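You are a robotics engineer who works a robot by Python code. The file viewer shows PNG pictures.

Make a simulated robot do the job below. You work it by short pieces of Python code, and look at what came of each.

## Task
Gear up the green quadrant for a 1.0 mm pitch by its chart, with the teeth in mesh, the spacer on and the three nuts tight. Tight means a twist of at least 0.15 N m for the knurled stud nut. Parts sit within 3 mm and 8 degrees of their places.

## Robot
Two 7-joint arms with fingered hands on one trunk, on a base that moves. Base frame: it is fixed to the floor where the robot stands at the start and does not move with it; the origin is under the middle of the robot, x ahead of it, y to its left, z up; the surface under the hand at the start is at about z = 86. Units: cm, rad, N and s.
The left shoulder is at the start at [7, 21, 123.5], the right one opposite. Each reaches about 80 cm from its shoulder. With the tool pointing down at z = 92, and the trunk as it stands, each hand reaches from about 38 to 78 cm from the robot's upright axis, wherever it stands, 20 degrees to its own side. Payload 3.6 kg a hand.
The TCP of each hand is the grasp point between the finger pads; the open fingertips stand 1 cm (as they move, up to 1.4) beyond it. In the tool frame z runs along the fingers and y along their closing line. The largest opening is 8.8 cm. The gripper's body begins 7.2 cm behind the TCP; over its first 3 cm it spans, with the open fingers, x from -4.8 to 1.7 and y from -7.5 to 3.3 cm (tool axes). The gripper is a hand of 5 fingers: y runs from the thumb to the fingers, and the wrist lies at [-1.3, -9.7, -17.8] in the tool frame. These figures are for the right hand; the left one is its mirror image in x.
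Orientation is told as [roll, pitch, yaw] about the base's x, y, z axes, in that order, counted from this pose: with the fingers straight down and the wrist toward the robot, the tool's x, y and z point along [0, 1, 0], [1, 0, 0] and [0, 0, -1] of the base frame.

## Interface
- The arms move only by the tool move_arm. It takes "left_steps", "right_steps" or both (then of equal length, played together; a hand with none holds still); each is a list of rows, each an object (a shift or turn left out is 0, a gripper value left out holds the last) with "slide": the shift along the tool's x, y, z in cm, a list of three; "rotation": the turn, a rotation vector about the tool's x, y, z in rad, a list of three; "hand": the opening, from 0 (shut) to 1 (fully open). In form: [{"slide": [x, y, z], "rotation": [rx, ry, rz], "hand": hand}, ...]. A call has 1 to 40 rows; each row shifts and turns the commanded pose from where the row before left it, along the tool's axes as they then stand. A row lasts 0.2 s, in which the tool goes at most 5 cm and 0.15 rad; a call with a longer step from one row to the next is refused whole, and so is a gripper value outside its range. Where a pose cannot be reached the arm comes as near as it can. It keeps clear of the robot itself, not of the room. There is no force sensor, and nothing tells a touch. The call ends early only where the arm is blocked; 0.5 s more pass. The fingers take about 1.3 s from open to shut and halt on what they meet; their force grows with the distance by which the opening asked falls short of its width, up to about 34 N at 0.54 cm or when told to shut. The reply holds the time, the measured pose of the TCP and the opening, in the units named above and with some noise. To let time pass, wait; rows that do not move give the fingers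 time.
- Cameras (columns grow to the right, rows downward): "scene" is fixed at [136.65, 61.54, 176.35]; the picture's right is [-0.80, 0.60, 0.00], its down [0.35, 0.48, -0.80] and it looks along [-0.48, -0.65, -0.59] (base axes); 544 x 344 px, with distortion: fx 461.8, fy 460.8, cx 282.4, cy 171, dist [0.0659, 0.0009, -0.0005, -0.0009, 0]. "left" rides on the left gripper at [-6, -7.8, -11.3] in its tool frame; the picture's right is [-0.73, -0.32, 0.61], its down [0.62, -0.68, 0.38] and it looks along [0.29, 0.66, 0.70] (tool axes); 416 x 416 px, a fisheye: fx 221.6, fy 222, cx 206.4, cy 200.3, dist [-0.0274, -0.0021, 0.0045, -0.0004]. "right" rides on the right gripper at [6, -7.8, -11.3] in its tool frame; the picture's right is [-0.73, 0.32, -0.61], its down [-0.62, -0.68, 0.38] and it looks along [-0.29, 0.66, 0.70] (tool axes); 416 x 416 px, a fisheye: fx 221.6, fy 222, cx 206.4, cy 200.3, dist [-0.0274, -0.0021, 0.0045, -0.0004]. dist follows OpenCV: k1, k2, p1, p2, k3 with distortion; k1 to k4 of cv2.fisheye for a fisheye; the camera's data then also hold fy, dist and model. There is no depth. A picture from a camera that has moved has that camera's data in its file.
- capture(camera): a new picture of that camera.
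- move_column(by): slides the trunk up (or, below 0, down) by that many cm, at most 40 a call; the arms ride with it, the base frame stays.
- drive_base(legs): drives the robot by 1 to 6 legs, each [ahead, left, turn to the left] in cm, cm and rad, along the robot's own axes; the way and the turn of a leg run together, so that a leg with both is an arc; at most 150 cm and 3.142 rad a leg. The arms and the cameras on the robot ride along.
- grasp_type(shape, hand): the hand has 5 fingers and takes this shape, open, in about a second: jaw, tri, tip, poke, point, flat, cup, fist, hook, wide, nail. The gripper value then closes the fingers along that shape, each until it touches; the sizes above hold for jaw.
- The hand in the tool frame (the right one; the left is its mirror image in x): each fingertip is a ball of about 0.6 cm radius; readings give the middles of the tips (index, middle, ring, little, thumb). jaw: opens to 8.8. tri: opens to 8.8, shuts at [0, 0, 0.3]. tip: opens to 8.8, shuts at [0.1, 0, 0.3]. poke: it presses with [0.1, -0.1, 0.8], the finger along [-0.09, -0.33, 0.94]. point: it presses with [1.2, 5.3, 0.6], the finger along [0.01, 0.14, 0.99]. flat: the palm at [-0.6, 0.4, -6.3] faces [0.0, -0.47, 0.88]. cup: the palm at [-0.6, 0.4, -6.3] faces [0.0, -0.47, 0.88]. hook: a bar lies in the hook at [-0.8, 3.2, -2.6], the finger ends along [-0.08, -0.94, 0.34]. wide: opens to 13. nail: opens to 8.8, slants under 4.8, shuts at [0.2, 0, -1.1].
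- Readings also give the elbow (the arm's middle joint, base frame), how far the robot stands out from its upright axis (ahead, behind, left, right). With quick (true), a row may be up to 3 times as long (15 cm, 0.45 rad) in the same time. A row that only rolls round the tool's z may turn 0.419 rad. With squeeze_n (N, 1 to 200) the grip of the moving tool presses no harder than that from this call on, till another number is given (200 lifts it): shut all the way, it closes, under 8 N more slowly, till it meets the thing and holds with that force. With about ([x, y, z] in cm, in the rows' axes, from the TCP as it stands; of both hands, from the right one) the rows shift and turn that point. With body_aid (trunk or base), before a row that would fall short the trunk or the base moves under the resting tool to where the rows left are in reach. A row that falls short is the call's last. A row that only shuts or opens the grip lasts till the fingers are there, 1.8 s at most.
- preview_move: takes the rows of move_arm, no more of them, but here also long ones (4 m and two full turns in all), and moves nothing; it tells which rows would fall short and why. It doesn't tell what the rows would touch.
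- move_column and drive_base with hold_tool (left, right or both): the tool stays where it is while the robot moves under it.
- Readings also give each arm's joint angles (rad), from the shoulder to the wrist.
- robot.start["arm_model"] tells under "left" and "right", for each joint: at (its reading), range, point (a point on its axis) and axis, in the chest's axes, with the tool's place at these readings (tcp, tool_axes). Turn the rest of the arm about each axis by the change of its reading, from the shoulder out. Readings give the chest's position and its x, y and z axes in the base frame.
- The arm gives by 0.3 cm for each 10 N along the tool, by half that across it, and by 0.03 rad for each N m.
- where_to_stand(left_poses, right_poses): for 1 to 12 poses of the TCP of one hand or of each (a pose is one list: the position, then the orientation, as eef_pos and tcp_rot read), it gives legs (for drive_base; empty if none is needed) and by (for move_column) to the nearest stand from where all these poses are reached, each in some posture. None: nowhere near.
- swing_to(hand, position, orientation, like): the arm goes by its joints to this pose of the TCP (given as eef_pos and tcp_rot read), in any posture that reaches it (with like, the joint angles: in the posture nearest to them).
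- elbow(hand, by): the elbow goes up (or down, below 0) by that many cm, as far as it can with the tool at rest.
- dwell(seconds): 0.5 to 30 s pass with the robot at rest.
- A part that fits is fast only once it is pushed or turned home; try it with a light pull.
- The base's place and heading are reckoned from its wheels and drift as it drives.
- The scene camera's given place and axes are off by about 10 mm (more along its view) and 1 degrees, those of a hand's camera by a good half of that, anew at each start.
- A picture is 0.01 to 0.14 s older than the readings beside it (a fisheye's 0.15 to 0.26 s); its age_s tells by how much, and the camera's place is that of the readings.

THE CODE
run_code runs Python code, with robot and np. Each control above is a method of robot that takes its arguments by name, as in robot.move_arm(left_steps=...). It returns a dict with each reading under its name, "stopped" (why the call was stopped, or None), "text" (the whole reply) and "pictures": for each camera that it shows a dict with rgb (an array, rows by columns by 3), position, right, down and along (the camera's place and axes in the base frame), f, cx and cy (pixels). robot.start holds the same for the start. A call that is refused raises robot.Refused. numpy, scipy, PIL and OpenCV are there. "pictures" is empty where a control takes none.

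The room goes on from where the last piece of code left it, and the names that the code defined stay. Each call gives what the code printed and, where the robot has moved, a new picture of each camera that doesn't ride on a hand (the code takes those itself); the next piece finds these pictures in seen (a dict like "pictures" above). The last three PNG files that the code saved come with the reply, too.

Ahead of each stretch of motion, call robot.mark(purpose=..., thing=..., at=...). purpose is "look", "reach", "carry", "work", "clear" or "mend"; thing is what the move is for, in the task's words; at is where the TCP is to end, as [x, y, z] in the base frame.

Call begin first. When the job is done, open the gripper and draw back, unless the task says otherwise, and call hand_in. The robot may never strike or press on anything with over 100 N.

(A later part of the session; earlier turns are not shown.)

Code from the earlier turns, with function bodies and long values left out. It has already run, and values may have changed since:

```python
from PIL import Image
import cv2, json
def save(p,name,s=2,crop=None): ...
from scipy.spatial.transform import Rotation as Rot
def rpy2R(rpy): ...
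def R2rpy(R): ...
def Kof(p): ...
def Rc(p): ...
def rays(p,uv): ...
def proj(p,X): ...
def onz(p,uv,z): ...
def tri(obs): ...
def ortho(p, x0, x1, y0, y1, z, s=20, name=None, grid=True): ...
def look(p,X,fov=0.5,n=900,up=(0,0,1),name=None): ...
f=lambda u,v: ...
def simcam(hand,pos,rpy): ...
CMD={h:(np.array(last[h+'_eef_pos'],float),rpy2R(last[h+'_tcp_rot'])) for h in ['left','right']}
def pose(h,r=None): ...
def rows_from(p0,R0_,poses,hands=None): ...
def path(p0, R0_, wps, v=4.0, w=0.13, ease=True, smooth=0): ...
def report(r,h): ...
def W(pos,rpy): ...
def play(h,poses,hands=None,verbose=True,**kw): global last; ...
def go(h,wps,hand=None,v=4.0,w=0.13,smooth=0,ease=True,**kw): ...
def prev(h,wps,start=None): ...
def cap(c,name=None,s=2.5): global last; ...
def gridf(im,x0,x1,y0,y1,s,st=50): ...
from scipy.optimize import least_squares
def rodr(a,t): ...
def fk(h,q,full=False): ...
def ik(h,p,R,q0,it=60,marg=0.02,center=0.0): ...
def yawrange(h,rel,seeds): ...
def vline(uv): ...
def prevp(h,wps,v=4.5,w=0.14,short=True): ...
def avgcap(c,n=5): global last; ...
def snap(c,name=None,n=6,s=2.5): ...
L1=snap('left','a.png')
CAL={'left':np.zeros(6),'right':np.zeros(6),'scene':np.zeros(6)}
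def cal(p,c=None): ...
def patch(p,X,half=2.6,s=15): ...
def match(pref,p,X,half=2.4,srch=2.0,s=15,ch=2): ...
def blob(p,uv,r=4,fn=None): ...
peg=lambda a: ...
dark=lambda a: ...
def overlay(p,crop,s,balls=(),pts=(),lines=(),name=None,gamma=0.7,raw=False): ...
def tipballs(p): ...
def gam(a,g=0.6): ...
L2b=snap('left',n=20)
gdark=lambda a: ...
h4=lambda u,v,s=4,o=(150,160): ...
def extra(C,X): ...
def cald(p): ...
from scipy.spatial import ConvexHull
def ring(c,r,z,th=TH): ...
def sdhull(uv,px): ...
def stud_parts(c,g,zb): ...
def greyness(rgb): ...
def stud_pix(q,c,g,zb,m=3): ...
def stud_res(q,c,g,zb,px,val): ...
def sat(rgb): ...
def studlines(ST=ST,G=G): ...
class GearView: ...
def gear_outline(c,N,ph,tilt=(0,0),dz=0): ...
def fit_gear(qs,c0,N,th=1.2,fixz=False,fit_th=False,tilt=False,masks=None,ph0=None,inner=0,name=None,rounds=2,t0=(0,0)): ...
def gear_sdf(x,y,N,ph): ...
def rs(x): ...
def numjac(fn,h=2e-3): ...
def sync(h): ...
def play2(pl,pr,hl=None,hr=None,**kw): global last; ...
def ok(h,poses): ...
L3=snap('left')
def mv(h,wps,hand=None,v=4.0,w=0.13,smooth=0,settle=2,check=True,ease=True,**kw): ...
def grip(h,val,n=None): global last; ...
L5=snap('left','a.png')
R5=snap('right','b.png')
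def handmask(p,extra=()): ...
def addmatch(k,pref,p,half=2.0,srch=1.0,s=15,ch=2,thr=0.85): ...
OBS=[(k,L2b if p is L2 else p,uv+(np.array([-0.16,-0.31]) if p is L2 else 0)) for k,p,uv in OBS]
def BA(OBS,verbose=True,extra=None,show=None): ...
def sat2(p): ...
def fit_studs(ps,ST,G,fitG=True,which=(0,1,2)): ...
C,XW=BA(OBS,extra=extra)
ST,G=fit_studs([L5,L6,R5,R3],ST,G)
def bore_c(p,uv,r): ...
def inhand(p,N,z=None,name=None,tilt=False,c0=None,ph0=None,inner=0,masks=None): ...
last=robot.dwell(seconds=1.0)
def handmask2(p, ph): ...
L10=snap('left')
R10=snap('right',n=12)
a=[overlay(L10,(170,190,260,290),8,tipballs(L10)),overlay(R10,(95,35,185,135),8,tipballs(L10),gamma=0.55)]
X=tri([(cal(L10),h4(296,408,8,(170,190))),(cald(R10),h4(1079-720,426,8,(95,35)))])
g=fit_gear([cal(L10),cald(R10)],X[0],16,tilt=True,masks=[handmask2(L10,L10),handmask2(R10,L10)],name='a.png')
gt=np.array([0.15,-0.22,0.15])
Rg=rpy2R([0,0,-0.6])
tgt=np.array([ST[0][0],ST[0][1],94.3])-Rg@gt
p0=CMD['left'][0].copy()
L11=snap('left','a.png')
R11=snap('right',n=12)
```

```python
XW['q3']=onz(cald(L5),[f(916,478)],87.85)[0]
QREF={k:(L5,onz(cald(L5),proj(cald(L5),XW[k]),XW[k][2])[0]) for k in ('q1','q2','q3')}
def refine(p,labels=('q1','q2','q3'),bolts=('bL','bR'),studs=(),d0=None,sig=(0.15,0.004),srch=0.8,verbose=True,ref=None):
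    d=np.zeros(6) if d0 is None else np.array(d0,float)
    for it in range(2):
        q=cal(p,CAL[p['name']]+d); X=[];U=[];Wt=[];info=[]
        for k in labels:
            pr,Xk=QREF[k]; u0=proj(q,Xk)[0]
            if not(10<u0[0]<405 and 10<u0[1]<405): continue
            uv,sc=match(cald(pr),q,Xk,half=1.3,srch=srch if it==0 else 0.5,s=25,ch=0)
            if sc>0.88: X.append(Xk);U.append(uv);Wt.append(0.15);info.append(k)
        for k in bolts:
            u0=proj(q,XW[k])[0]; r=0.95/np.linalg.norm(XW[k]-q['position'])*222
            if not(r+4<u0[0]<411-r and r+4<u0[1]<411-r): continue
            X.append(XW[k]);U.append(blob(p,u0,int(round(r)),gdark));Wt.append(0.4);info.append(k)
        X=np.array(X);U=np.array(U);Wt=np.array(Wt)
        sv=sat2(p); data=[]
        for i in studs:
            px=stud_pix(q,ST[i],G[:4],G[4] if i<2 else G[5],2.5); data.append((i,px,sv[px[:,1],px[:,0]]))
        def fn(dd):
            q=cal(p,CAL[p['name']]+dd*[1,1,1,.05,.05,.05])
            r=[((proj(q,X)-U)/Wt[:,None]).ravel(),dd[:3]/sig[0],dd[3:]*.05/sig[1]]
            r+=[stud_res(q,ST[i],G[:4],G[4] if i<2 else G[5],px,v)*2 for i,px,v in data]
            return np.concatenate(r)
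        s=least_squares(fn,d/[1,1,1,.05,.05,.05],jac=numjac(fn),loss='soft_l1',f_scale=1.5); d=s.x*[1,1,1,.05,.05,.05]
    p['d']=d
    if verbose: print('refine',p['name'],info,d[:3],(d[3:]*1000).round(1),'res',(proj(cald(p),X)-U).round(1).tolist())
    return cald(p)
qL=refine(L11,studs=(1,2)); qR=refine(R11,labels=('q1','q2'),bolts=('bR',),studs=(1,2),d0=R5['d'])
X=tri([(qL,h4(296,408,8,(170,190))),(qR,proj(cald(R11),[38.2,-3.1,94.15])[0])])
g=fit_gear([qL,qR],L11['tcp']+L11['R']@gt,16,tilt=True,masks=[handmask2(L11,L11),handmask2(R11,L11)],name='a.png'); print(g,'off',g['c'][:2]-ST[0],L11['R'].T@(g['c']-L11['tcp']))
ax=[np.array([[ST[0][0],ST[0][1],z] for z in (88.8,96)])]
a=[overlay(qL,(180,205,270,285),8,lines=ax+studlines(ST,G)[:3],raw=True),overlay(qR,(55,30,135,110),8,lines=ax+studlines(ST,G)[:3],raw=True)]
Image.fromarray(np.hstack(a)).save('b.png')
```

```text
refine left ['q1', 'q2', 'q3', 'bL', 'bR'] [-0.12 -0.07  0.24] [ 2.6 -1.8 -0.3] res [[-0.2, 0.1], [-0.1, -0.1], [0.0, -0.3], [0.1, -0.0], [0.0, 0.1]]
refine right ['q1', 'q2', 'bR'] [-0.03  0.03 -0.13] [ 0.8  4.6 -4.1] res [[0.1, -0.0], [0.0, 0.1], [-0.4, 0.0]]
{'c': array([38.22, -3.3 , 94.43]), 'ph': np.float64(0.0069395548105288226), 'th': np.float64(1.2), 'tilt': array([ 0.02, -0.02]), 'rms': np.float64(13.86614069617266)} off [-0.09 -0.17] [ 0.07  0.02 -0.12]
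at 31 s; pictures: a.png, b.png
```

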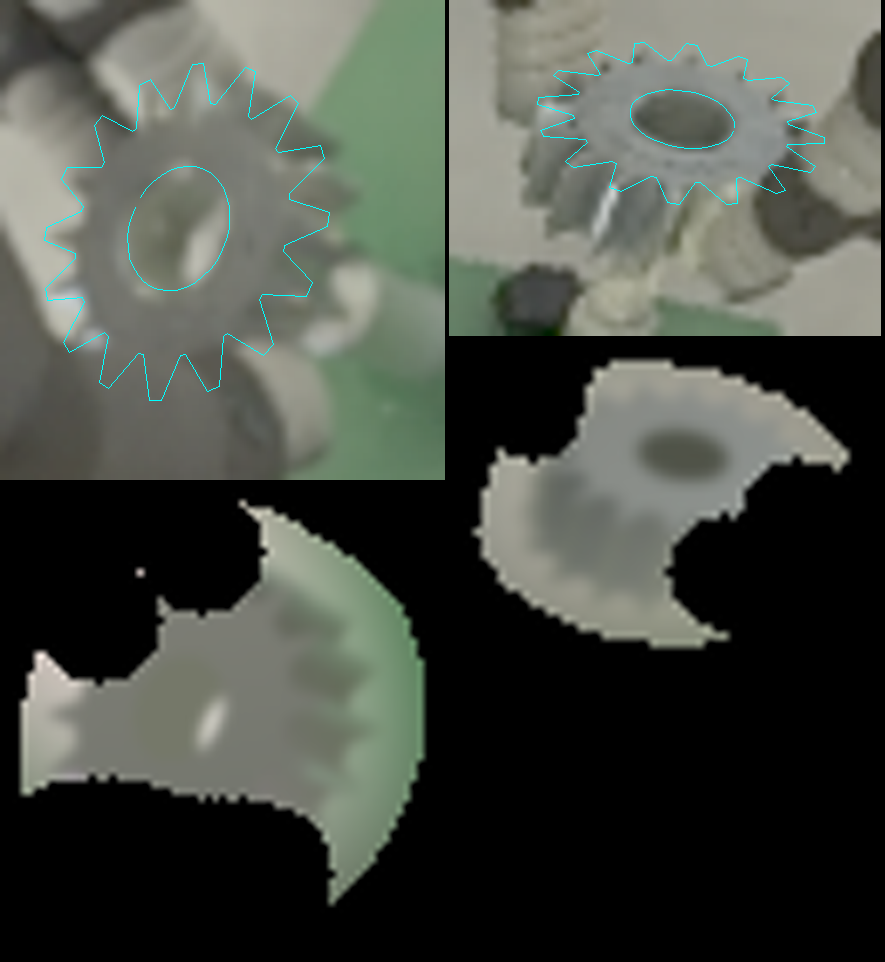

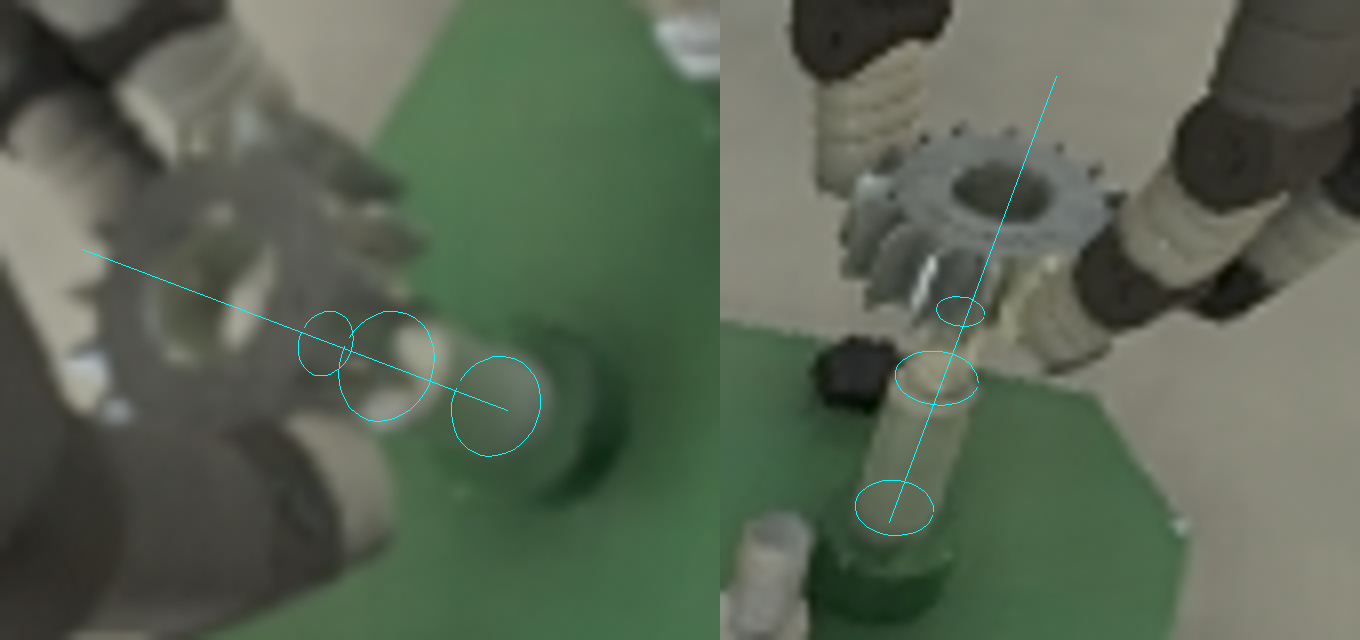

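```python
sync('left'); p0,Rk=CMD['left']; Rk=rpy2R([0,0,-0.6])
mv('left',[(p0+[0.1,0.14,-0.4],Rk),(p0+[0.1,0.14,-1.5],Rk)],v=0.6)
def view2(stud,name='b.png',lc=(180,205,270,285),rc=(55,40,135,120),lstuds=(1,2),rstuds=(1,2),rl=('q1','q2'),rb=('bR',),ll=('q1','q2','q3'),lb=('bL','bR')):
    global Lc,Rcur,qL,qR
    Lc=snap('left'); Rn=snap('right',n=10)
    qL=refine(Lc,labels=ll,bolts=lb,studs=lstuds); qR=refine(Rn,labels=rl,bolts=rb,studs=rstuds,d0=Rcur['d']); Rcur=Rn
    ax=[np.array([[ST[stud][0],ST[stud][1],z] for z in np.linspace(88.8,95.8,8)])]
    a=[overlay(qL,lc,640/(lc[3]-lc[1]),lines=ax,raw=True),overlay(qR,rc,640/(rc[3]-rc[1]),lines=ax,raw=True)]
    Image.fromarray(np.hstack(a)).save(name)
    print(np.array(last['left_fingertips'])[[0,1,4]].tolist())
Rcur=R11
view2(0)
g=fit_gear([qL,qR],Lc['tcp']+Lc['R']@gt,16,tilt=True,masks=[handmask2(Lc,Lc),handmask2(Rcur,Lc)],ph0=g['ph']); print(g,'off',g['c'][:2]-ST[0])
```

```text
left t 32.0 pos [38.42 -3.3  92.84] rpy [-0.004, -0.005, -0.601] err [ 0.16 -0.09  0.03] rerr [-0.006, -0.002, -0.001] w 2.45 stop None
   q [1.34, 0.452, -1.833, 2.203, 0.536, -1.222, 1.381] elbow [35.03, 31.8, 116.28]
refine left ['q1', 'q2', 'q3', 'bL', 'bR'] [ 0.04 -0.04  0.03] [ 3.9  1.1 -2. ] res [[-0.2, 0.1], [-0.0, -0.2], [0.1, -0.4], [0.0, -0.3], [-0.2, -0.1]]
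refine right ['q1', 'q2', 'bR'] [-0.04  0.05 -0.11] [ 0.5  3.9 -3.2] res [[0.1, -0.0], [-0.0, 0.2], [-0.3, -0.0]]
[[-0.77, 1.62, 0.41], [0.66, 1.64, 0.24], [0.03, -2.17, 0.22]]
{'c': array([38.28, -3.16, 92.89]), 'ph': np.float64(0.007399116511397141), 'th': np.float64(1.2), 'tilt': array([-0.  ,  0.02]), 'rms': np.float64(12.31409901906698)} off [-0.03 -0.02]
at 32 s; pictures: scene, b.png
```

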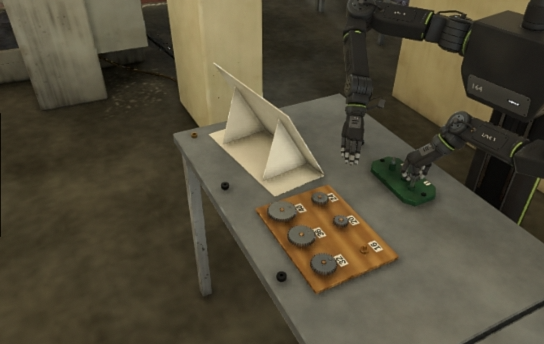

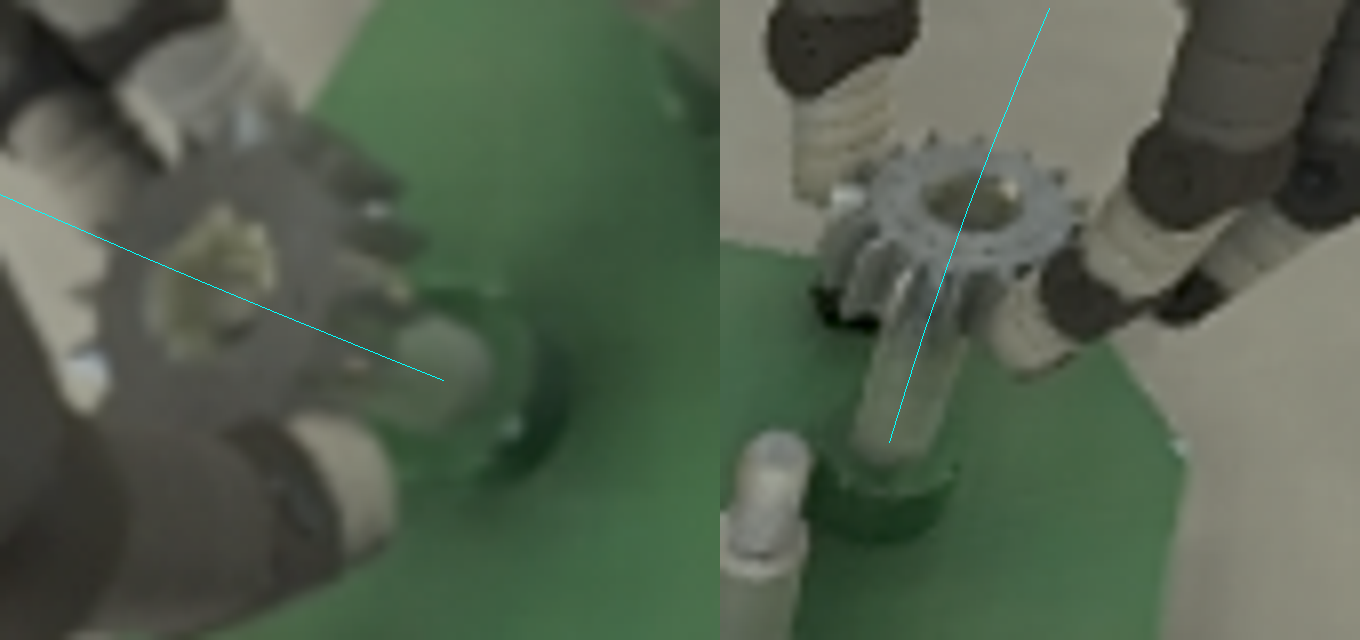

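```python
p0,Rk=CMD['left']
mv('left',[(p0+[0.0,0.0,-2.85],Rk)],v=0.5)
view2(0,rc=(45,55,125,135))
g=fit_gear([qL,qR],Lc['tcp']+Lc['R']@[0,0,0],16,tilt=True,masks=[handmask2(Lc,Lc),handmask2(Rcur,Lc)],ph0=g['ph'],inner=0.8); print(g,'off',g['c'][:2]-ST[0])
```

```text
left t 33.9 pos [38.35 -3.41 90.01] rpy [-0.005, -0.007, -0.598] err [ 0.09 -0.2   0.05] rerr [-0.008, -0.003, 0.002] w 2.4 stop None
   q [1.3, 0.44, -1.876, 2.155, 0.468, -1.185, 1.398] elbow [34.72, 31.82, 114.82]
refine left ['q1', 'q2', 'q3', 'bL', 'bR'] [ 0.02 -0.1   0.04] [0.1 0.3 3.1] res [[-0.1, 0.1], [0.1, -0.3], [0.1, -0.9], [-0.7, 0.5], [-0.2, -1.4]]
refine right ['q1', 'q2', 'bR'] [-0.05  0.04 -0.09] [ 0.5  3.4 -2.9] res [[0.1, -0.1], [-0.0, 0.1], [-0.2, 0.1]]
[[-0.77, 1.62, 0.41], [0.66, 1.64, 0.24], [0.08, -2.22, 0.21]]
{'c': array([38.26, -3.57, 90.53]), 'ph': np.float64(0.3465468114624553), 'th': np.float64(1.2), 'tilt': array([ 0.09, -0.04]), 'rms': np.float64(16.715453017225187)} off [-0.05 -0.43]
at 34 s; pictures: scene, b.png
```

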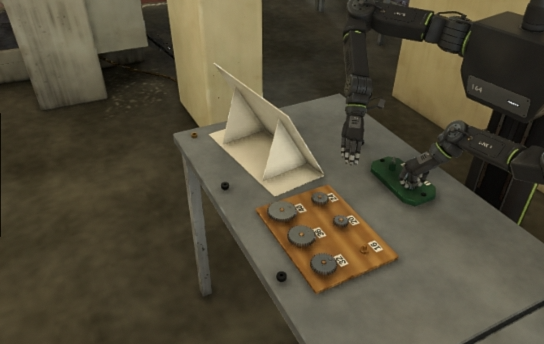

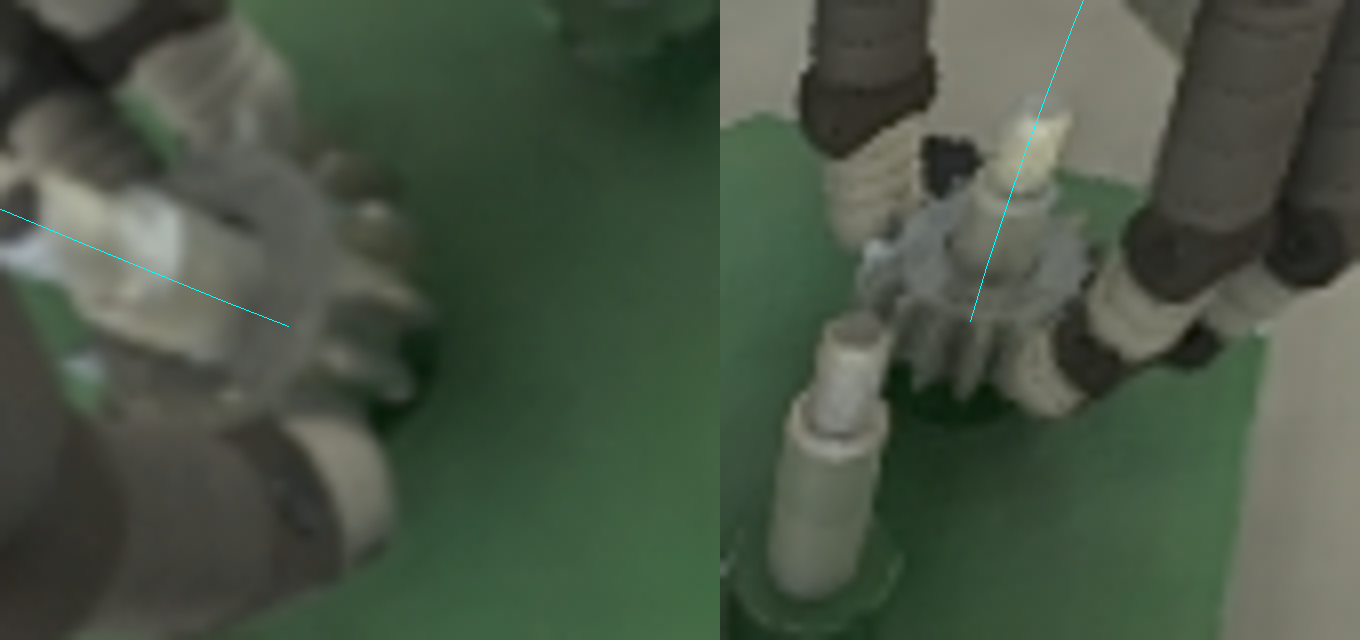

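```python
robot.mark(purpose='clear',thing='gear 16 (A) on stud 1',at=[38.4,-3.3,96])
grip('left',0.55)
p0,Rk=CMD['left']
mv('left',[(p0+[0,0,6.5],Rk)],v=3,settle=2)
LA=snap('left','a.png'); RA=snap('right',n=10)
qL=refine(LA,studs=(1,2)); qR=refine(RA,labels=('q1','q2'),bolts=('bR',),studs=(1,2),d0=Rcur['d']); Rcur=RA
def studmask(q,idx,ztop=92.7,zb=90.0,r=0.68):
    m=np.zeros((416,416),np.uint8)
    for i in idx:
        uv=proj(q,np.vstack([ring(ST[i],r,zb),ring(ST[i],r,ztop)])); cv2.fillConvexPoly(m,np.round(uv[ConvexHull(uv).vertices]).astype(np.int32),1)
    return m>0
gA=fit_gear([qL,qR],[ST[0][0],ST[0][1],90.1],16,masks=[studmask(qL,[0,1]),studmask(qR,[0,1])],name='b.png'); print(gA,gA['c'][:2]-ST[0])
```

```text
left t 35.6 pos [38.34 -3.42 90.  ] rpy [-0.005, -0.006, -0.601] err [ 0.08 -0.21  0.04] rerr [-0.008, -0.002, -0.001] w 4.83 stop None
   q [1.3, 0.44, -1.876, 2.155, 0.468, -1.185, 1.398] elbow [34.72, 31.82, 114.82]
   tips [[-0.63, 2.95, 0.3], [0.81, 2.99, 0.32], [0.04, -3.1, 0.27]]
left t 36.9 pos [38.32 -3.34 96.54] rpy [-0.005, -0.006, -0.6] err [ 0.06 -0.13  0.08] rerr [-0.008, -0.002, -0.0] w 4.83 stop None
   q [1.442, 0.45, -1.799, 2.253, 0.648, -1.25, 1.393] elbow [35.51, 31.78, 119.22]
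refine left ['q1', 'q2', 'q3', 'bL', 'bR'] [0.14 0.03 0.42] [ 1.5  0.5 -1.9] res [[-0.3, 0.0], [-0.1, -0.1], [0.1, -0.2], [0.1, -0.1], [0.1, -0.3]]
refine right ['q1', 'q2', 'bR'] [-0.07  0.04 -0.08] [ 1.   3.2 -2.2] res [[0.2, -0.1], [0.0, 0.1], [-0.1, 0.2]]
{'c': array([38.25, -3.15, 90.04]), 'ph': np.float64(0.3773728686472686), 'th': np.float64(1.2), 'tilt': array([0., 0.]), 'rms': np.float64(9.643421038743863)} [-0.06 -0.02]
at 37 s; pictures: scene, a.png, b.png
```

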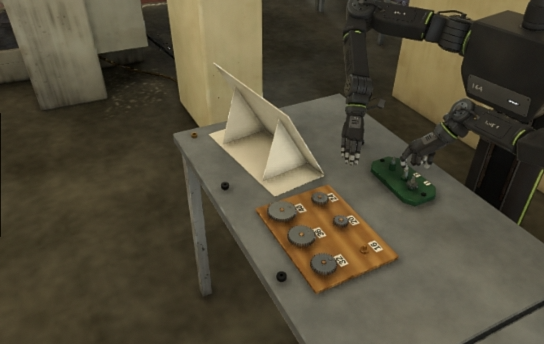

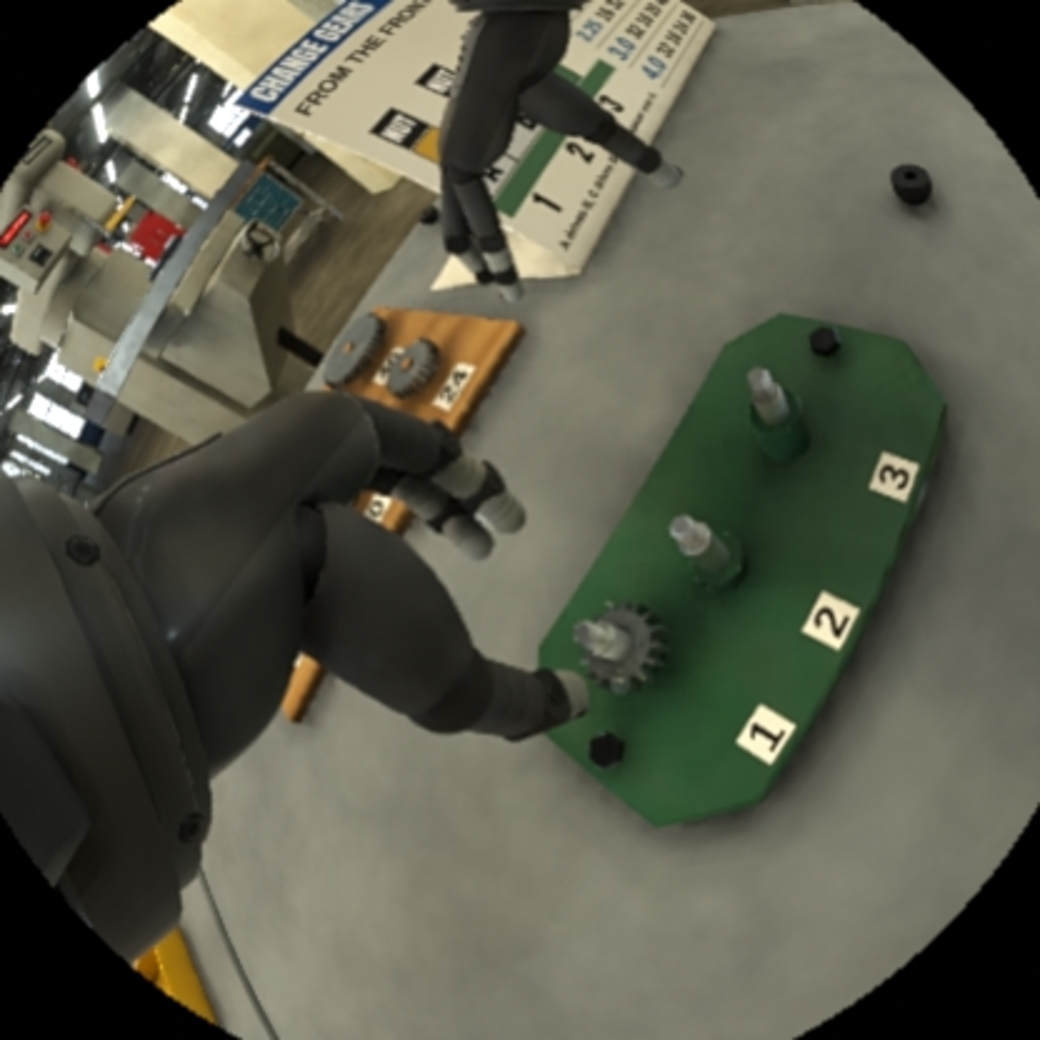

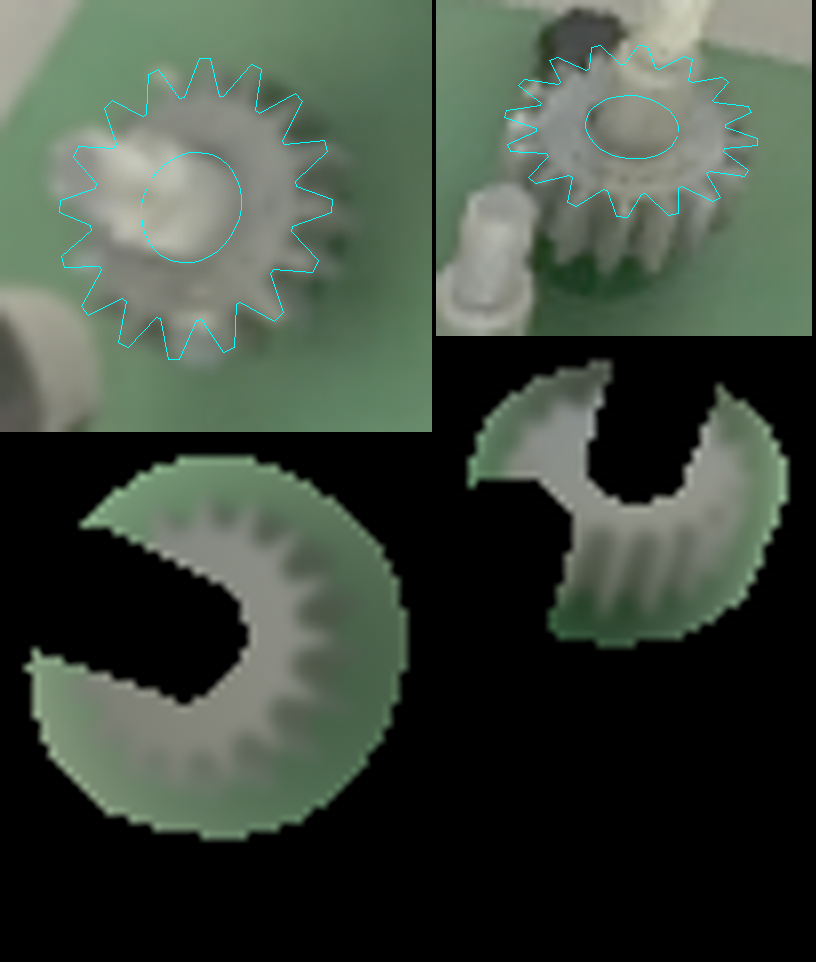

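```python
GP={32:np.array([79.8,5.11,88.85]),36:np.array([78.28,-5.81,88.85]),24:np.array([64.31,-14.99,88.85])}
for bx,by,bh in [(9,0,-0.15),(8,0,-0.2)]:
  print('base',bx,by,bh)
  Rb=Rot.from_euler('z',bh).as_matrix()
  def WB(p,yaw): return W(Rb.T@(np.array(p)-[bx,by,0]),[0,0,yaw-bh])
  for N,s_,zs,y0,y1 in [(32,ST[1],89.6,-0.4,-0.6),(24,ST[1],90.8,-0.6,-0.6),(36,ST[2],90.8,-0.4,-0.6)]:
    g_=GP[N]; s_=list(s_)
    prevp('left',[WB([g_[0],g_[1],95],y0),WB([g_[0],g_[1],88.3],y0),WB([g_[0],g_[1],95],y0),WB(s_+[96],y1),WB(s_+[zs],y1)])
  prevp('right',[WB([45.9,-20.75,94.26],0.778)])
```

```text
base 9 0 -0.15
23 every row is in reach
15 every row is in reach
21 every row is in reach
2 every row is in reach
base 8 0 -0.2
23 every row is in reach
15 every row is in reach
22 every row is in reach
3 every row is in reach
at 37 s; pictures: scene
```

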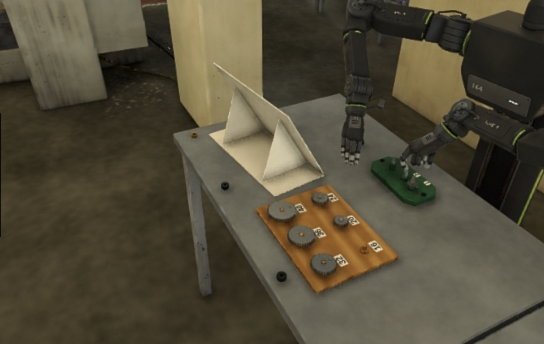

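```python
robot.mark(purpose='reach',thing='gear 32 (B)',at=[79.8,5.1,88.4])
Rb=Rot.from_euler('z',-0.18).as_matrix(); tp=Rb.T@(np.array([78.8,5.5,96])-[8.5,0,0]); print(tp)
sync('left')
mv('left',[W([48,3,98],[0,0,-0.5]),W(tp,[0,0,-0.22])],hand=1.0,smooth=0.8,settle=0)
last=robot.drive_base(legs=[[8.7,0.6,-0.18]],hold_tool='right'); print(last['text'])
sync('left');sync('right')
last=robot.dwell(seconds=0.5)
LB=snap('left','a.png'); RB=snap('right','b.png',n=10)
```

```text
[68.18 18.   96.  ]
left t 40.4 pos [68.32 17.85 96.22] rpy [0.006, 0.003, -0.225] err [ 0.14 -0.15  0.22] rerr [0.007, 0.002, -0.005] w 8.78 stop None
   q [1.503, 0.576, -1.775, 1.197, 1.251, -0.752, 0.586] elbow [34.09, 35.13, 121.08]
clock: 43.2
left_eef_pos: [79.01, 4.99, 96.02]
left_tcp_rot: [0.005, 0.004, -0.409]
left_gripper_width: 8.78
left_shape: tri
left_fingertips: [[-0.71, 4.87, 0.23], [0.67, 5.09, 0.37], [2.1, -0.52, -4.68], [2.95, -0.55, -5.15], [0.03, -4.96, 0.09]]
left_joint angles: [1.503, 0.578, -1.775, 1.199, 1.251, -0.752, 0.586]
left_elbow: [48.68, 28.42, 121.02]
right_eef_pos: [45.7, -20.87, 94.01]
right_tcp_rot: [0.001, 0.0, 0.78]
right_gripper_width: 8.77
right_shape: jaw
right_fingertips: [[0.52, 4.94, 0.2], [-0.97, 5.01, 0.28], [-2.27, 5.01, -0.08], [-3.62, 4.76, -1.6], [0.02, -4.99, 0.13]]
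right_joint angles: [1.723, 1.042, -2.185, 2.267, -2.176, 0.559, -2.609]
right_elbow: [24.64, -50.35, 124.29]
trunk travel left (down, up): [-77.1, 16.9]
robot x, y, heading: [8.66, -0.33, -0.182]
stands out: [74.9, 26.7, 42.5, 53.5]
chest position: [9.05, -0.35, 123.53]
chest axes: [[0.9835, -0.1811, -0.0032], [0.1811, 0.9835, 0.0003], [0.0031, -0.0009, 1.0]]
at 44 s; pictures: scene, a.png, b.png
```

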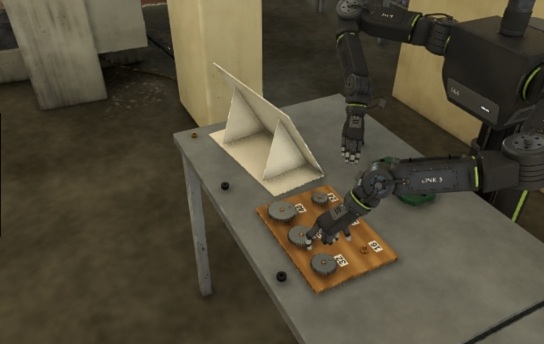

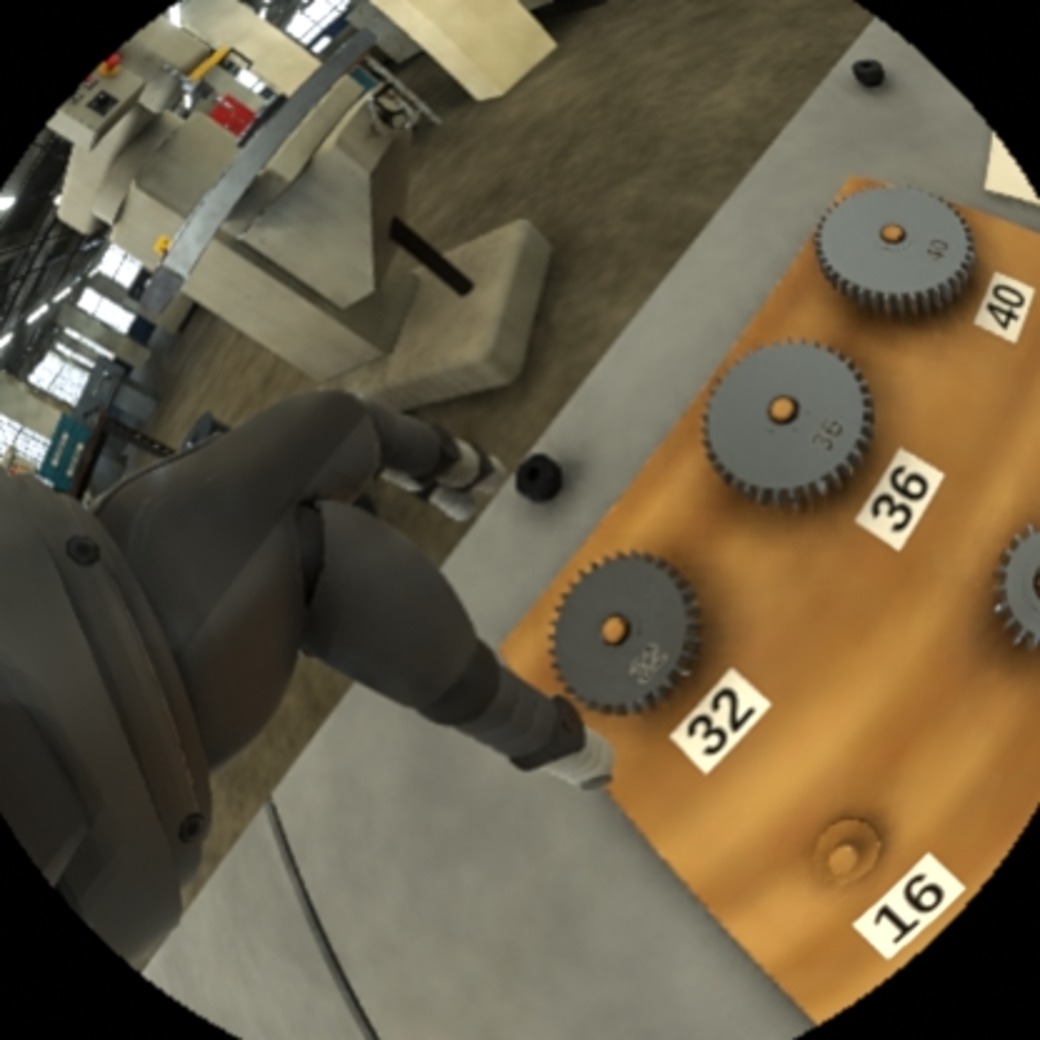

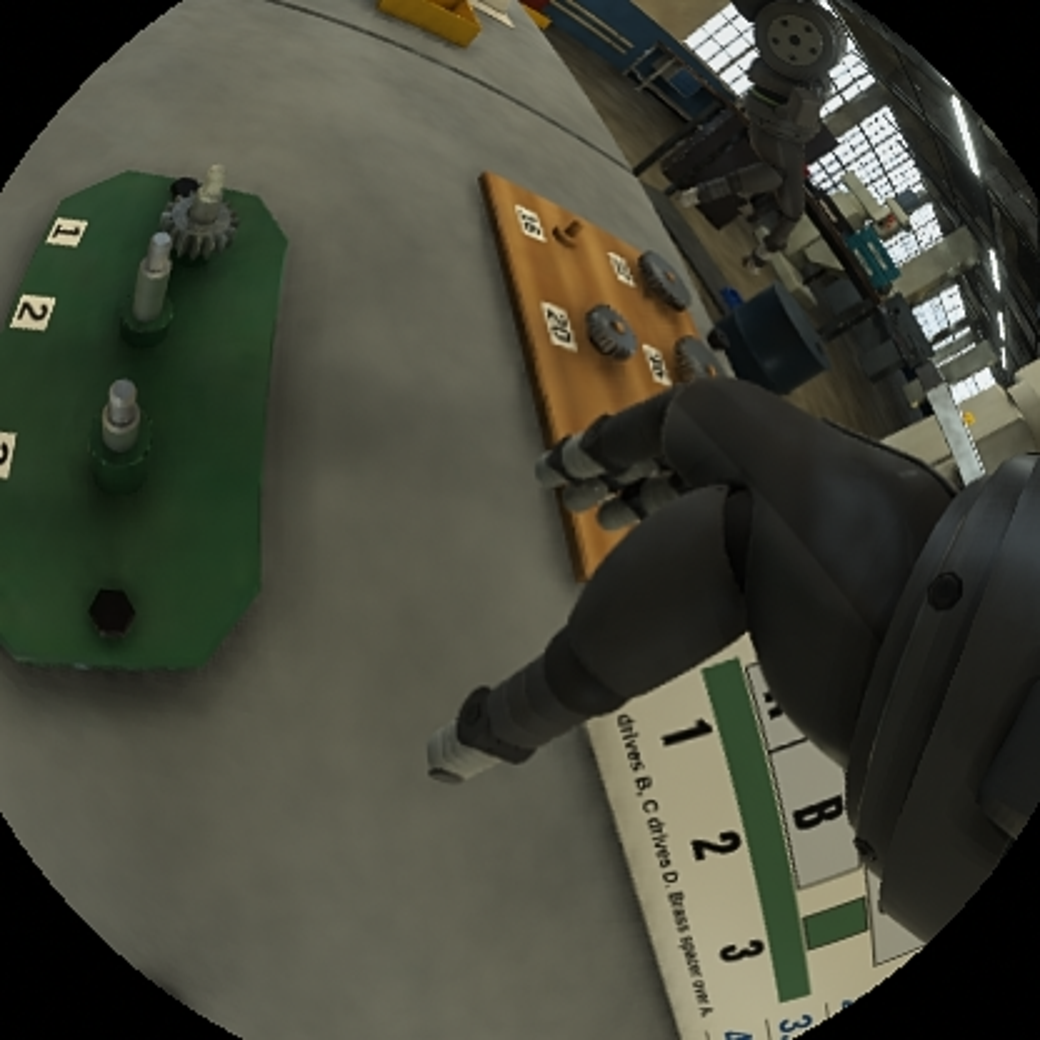

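```python
for k in ('l16','l20','l24','l32','l36','l40'):
    uv0=[o[2] for o in OBS if o[0]==k and o[1] is L1][0]
    QREF[k]=(L1,onz(cald(L1),[uv0],XW[k][2])[0])
def refine(p,labels=('q1','q2','q3'),bolts=('bL','bR'),studs=(),d0=None,sig=(0.2,0.004),srch=0.8,verbose=True):
    d=np.zeros(6) if d0 is None else np.array(d0,float)
    for it in range(2):
        q=cal(p,CAL[p['name']]+d); X=[];U=[];Wt=[];info=[]
        for k in labels:
            pr,Xk=QREF[k]; u0=proj(q,Xk)[0]
            if not(10<u0[0]<405 and 10<u0[1]<405): continue
            uv,sc=match(cald(pr),q,Xk,half=1.3 if k[0]=='q' else 2.0,srch=srch if it==0 else 0.5,s=25 if k[0]=='q' else 15,ch=0 if k[0]=='q' else 2)
            if sc>0.88: X.append(Xk);U.append(uv);Wt.append(0.15 if k[0]=='q' else 0.25);info.append(k)
        for k in bolts:
            u0=proj(q,XW[k])[0]; r=0.95/np.linalg.norm(XW[k]-q['position'])*222
            if not(r+4<u0[0]<411-r and r+4<u0[1]<411-r): continue
            X.append(XW[k]);U.append(blob(p,u0,int(round(r)),gdark));Wt.append(0.4);info.append(k)
        X=np.array(X);U=np.array(U);Wt=np.array(Wt)
        sv=sat2(p); data=[]
        for i in studs:
            px=stud_pix(q,ST[i],G[:4],G[4] if i<2 else G[5],2.5); data.append((i,px,sv[px[:,1],px[:,0]]))
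        def fn(dd):
            q=cal(p,CAL[p['name']]+dd*[1,1,1,.05,.05,.05])
            r=[((proj(q,X)-U)/Wt[:,None]).ravel(),dd[:3]/sig[0],dd[3:]*.05/sig[1]]
            r+=[stud_res(q,ST[i],G[:4],G[4] if i<2 else G[5],px,v)*2 for i,px,v in data]
            return np.concatenate(r)
        s=least_squares(fn,d/[1,1,1,.05,.05,.05],jac=numjac(fn),loss='soft_l1',f_scale=1.5); d=s.x*[1,1,1,.05,.05,.05]
    p['d']=d
    if verbose: print('refine',p['name'],info,'shift(world)',cald(p)['position']-cal(p)['position'],(Rc(p)@d[3:]*1000).round(1),'res',(proj(cald(p),X)-U).round(1).tolist())
    return cald(p)
BL=('l16','l20','l24','l32','l36','l40')
qL=refine(LB,labels=BL,bolts=(),sig=(0.4,0.005),srch=1.2)
qR=refine(RB,labels=('q1','q2','l16','l20'),bolts=('bR',),studs=(2,),d0=Rcur['d'],sig=(0.4,0.005)); Rcur=RB
def count_teeth(q,c,N):
    out=[]
    for r in (N*0.1-0.05,):
        th=np.linspace(0,2*np.pi,720,endpoint=False); uv=proj(q,ring(c,r,c[2],th)).astype(np.float32)
        v=cv2.remap(q['rgb'].astype(np.float32),uv[:,0][None],uv[:,1][None],cv2.INTER_CUBIC)[0]
        F=np.abs(np.fft.rfft(v-v.mean(0),axis=0)).sum(1); F[:12]=0; out.append(np.argsort(-F)[:3].tolist())
    return out
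g32=fit_gear([qL,cald(L1)],GP[32],32,inner=0.9,masks=[handmask(LB),None],name='a.png'); print(g32,count_teeth(qL,g32['c'],32))
g36=fit_gear([qL,cald(L1)],GP[36],36,inner=0.9); print(g36,count_teeth(qL,g36['c'],36))
print(count_teeth(cald(L2b),GP[24],24),count_teeth(cald(L3),np.array([62.65,2,88.2]),16))
Image.fromarray(gam(look(qL,g32['c'],0.45,n=700),0.6)).save('b.png')
```

```text
refine left ['l16', 'l32', 'l36', 'l40'] shift(world) [-0.03  0.11 -0.1 ] [-2.1 -1.2 -4.5] res [[-0.1, -0.1], [-0.0, 0.1], [0.1, -0.0], [0.0, -0.0]]
refine right ['q1', 'q2', 'l16', 'l20', 'bR'] shift(world) [-0.11  0.05  0.06] [-2.9  1.4 -2.8] res [[0.1, -0.1], [0.0, 0.1], [-0.1, -0.1], [-0.1, 0.1], [-0.2, 0.1]]
{'c': array([79.79,  5.09, 88.79]), 'ph': np.float64(0.058702546019727714), 'th': np.float64(1.2), 'tilt': array([0., 0.]), 'rms': np.float64(7.869674923691953)} [[31, 30, 33]]
{'c': array([78.15, -5.75, 89.04]), 'ph': np.float64(0.03358002457231112), 'th': np.float64(1.2), 'tilt': array([0., 0.]), 'rms': np.float64(6.384215059377083)} [[36, 35, 34]]
[[24, 23, 25]] [[15, 17, 16]]
at 44 s; pictures: a.png, b.png
```

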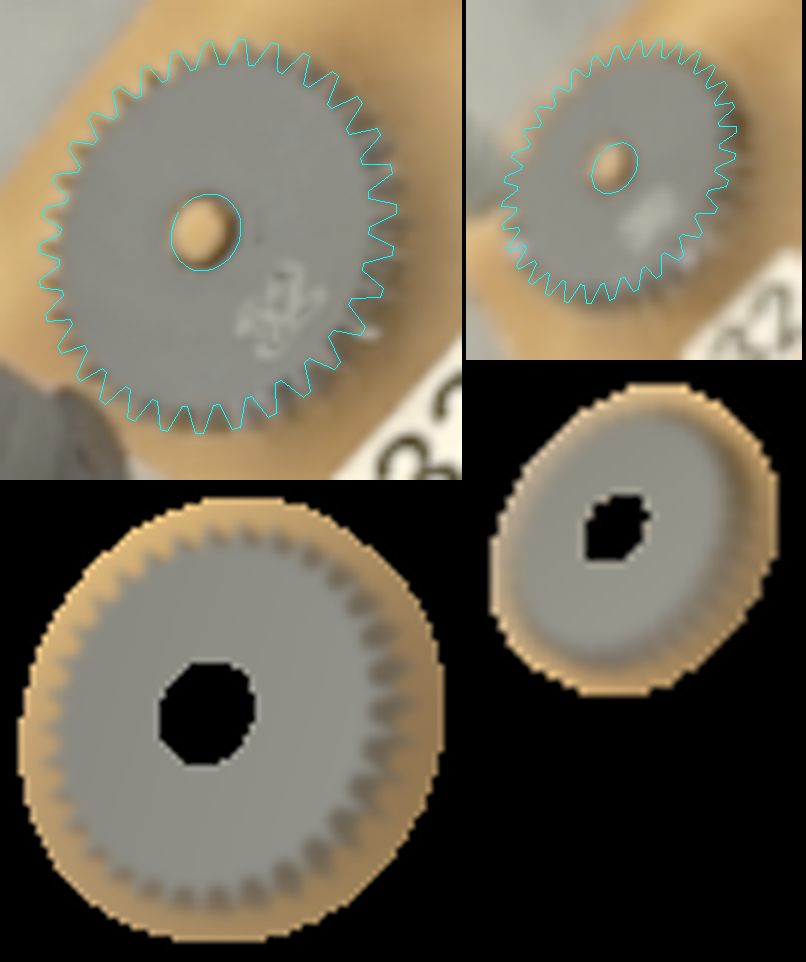

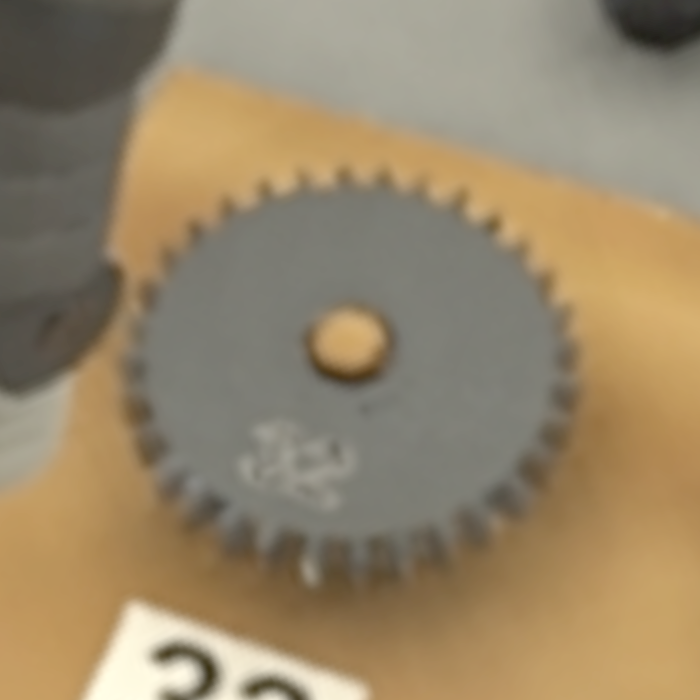

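```python
def truetcp(p):
    a,b=cal(p),cald(p); dR=Rc(b)@Rc(a).T
    return b['position']+dR@(p['tcp']-a['position']),dR@p['R']
print(truetcp(LB)[0]-LB['tcp'])
sync('left')
mv('left',[W([79.8,5.05,92],[0,0,-0.41]),W([79.8,5.05,89.7],[0,0,-0.41])],v=2.2)
Lc=snap('left','a.png'); qL=refine(Lc,labels=BL,bolts=(),d0=LB['d'])
g=fit_gear([qL],[79.79,5.09,88.85],32,inner=0.9,fixz=True,masks=[handmask2(Lc,Lc)],ph0=g32['ph']); print(g,truetcp(Lc)[0],Lc['tcp'])
```

```text
[ 0.    0.04 -0.1 ]
left t 45.0 pos [79.63  5.05 90.07] rpy [0.002, -0.002, -0.408] err [-0.17  0.    0.37] rerr [0.001, -0.003, 0.002] w 8.78 stop None
   q [1.375, 0.511, -1.765, 1.049, 1.229, -0.639, 0.538] elbow [48.43, 26.46, 117.53]
Traceback (most recent call last):
  File "code49", line 8, in <module>
    Lc=snap('left','a.png'); qL=refine(Lc,labels=BL,bolts=(),d0=LB['d'])
                                ~~~~~~^^^^^^^^^^^^^^^^^^^^^^^^^^^^^^^^^^
  File "code48", line 27, in refine
    s=least_squares(fn,d/[1,1,1,.05,.05,.05],jac=numjac(fn),loss='soft_l1',f_scale=1.5); d=s.x*[1,1,1,.05,.05,.05]
  File "code48", line 24, in fn
    r=[((proj(q,X)-U)/Wt[:,None]).ravel(),dd[:3]/sig[0],dd[3:]*.05/sig[1]]
         ~~~~~~~~~^~
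ValueError: operands could not be broadcast together with shapes (0,2) (0,)
at 45 s; pictures: scene, a.png
```

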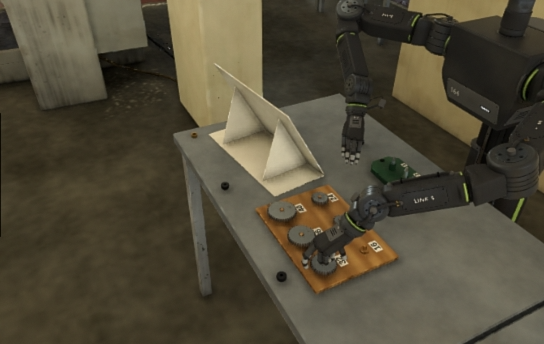

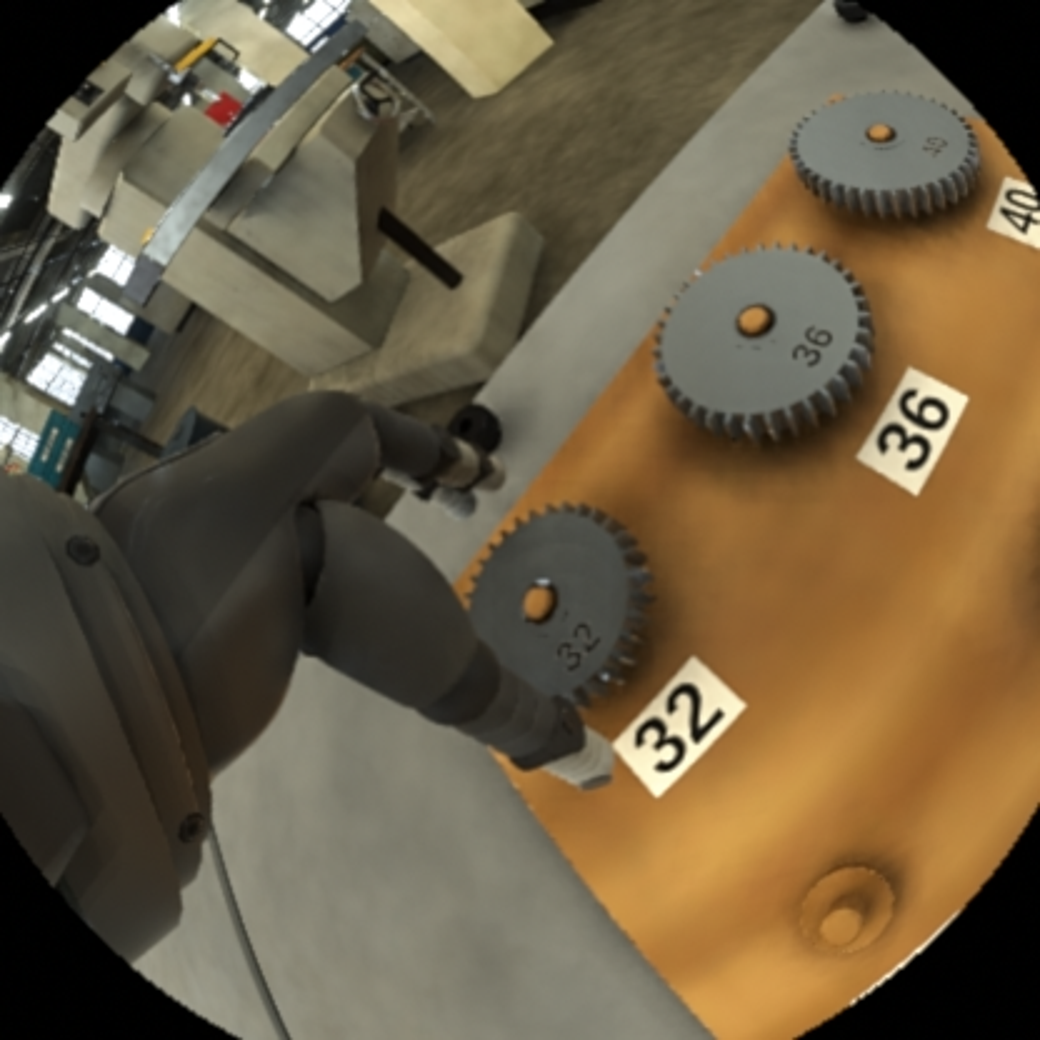

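```python
for k in ('l16','l32','l36','l40'): QREF[k]=(LB,QREF[k][1])
qL=refine(Lc,labels=('l32','l36'),bolts=(),d0=LB['d'])
g=fit_gear([qL],[79.79,5.09,88.85],32,inner=0.9,fixz=True,masks=[handmask2(Lc,Lc)],ph0=g32['ph']); print(g,truetcp(Lc)[0],Lc['tcp'])
g=fit_gear([qL,cald(LB)],[79.79,5.09,88.85],32,inner=0.9,masks=[handmask2(Lc,Lc),handmask(LB)],ph0=g32['ph']); print(g)
g=fit_gear([qL,cald(LB),cald(L3)],[78.2,-5.8,88.9],36,inner=0.9,ph0=g36['ph']); print(g)
```

```text
refine left ['l32', 'l36'] shift(world) [-0.08  0.12  0.08] [ 1.6  0.2 -2.7] res [[-0.1, -0.0], [0.1, 0.0]]
{'c': array([79.75,  5.07, 88.85]), 'ph': np.float64(0.05683572134603186), 'th': np.float64(1.2), 'tilt': array([0., 0.]), 'rms': np.float64(9.166738189478275)} [79.55  5.16 90.15] [79.63  5.05 90.07]
{'c': array([79.8 ,  5.08, 88.78]), 'ph': np.float64(0.0573386102709084), 'th': np.float64(1.2), 'tilt': array([0., 0.]), 'rms': np.float64(8.638667780753892)}
{'c': array([78.19, -5.78, 88.94]), 'ph': np.float64(0.034985229637634556), 'th': np.float64(1.2), 'tilt': array([0., 0.]), 'rms': np.float64(8.091861370326061)}
at 45 s; pictures: none, as the robot has not moved
```

```python
sync('left'); p0=CMD['left'][0]; dv=np.array([79.78,5.08,88.38])-truetcp(Lc)[0]; print(dv)
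mv('left',[W(p0+dv*[1,1,0.4],[0,0,-0.41]),W(p0+dv,[0,0,-0.41])],v=0.8,settle=0)
grip('left',0,15)
last=robot.dwell(seconds=0.5); print(last['left_gripper_width'],np.array(last['left_fingertips'])[[0,1,4]].tolist())
Lc=snap('left','a.png'); qL=refine(Lc,labels=('l32','l36'),bolts=(),d0=LB['d']); T,RT=truetcp(Lc)
g=fit_gear([qL],[79.79,5.09,88.85],32,inner=0.9,fixz=True,masks=[handmask2(Lc,Lc)],ph0=g32['ph'],name='b.png'); print(g,T,RT.T@(g['c']-T))
```

```text
[ 0.23 -0.08 -1.77]
left t 46.2 pos [79.86  5.05 88.11] rpy [-0.009, 0.001, -0.409] err [ 0.    0.08 -0.19] rerr [-0.008, 0.005, 0.001] w 8.77 stop None
   q [1.335, 0.478, -1.751, 0.972, 1.26, -0.607, 0.482] elbow [48.51, 25.53, 116.01]
left t 47.8 pos [79.85  5.03 88.09] rpy [-0.006, -0.002, -0.409] err [-0.01  0.06 -0.21] rerr [-0.006, 0.001, 0.001] w 6.69 stop None
   q [1.333, 0.478, -1.751, 0.974, 1.255, -0.606, 0.487] elbow [48.32, 25.6, 116.25]
   tips [[-0.71, 4.22, 0.53], [0.8, 3.48, 0.29], [0.08, -3.71, 0.31]]
6.33 [[-0.71, 3.91, 0.51], [0.82, 3.37, 0.39], [0.06, -3.52, 0.26]]
refine left ['l32', 'l36'] shift(world) [ 0.09  0.06 -0.01] [ 1.3 -0.6 -2.4] res [[-0.0, -0.0], [0.0, 0.0]]
{'c': array([79.87,  4.97, 88.85]), 'ph': np.float64(0.18299441461536128), 'th': np.float64(1.2), 'tilt': array([0., 0.]), 'rms': np.float64(9.39396840881698)} [79.94  5.13 88.23] [-0.18 -0.   -0.62]
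at 48 s; pictures: scene, a.png, b.png
```

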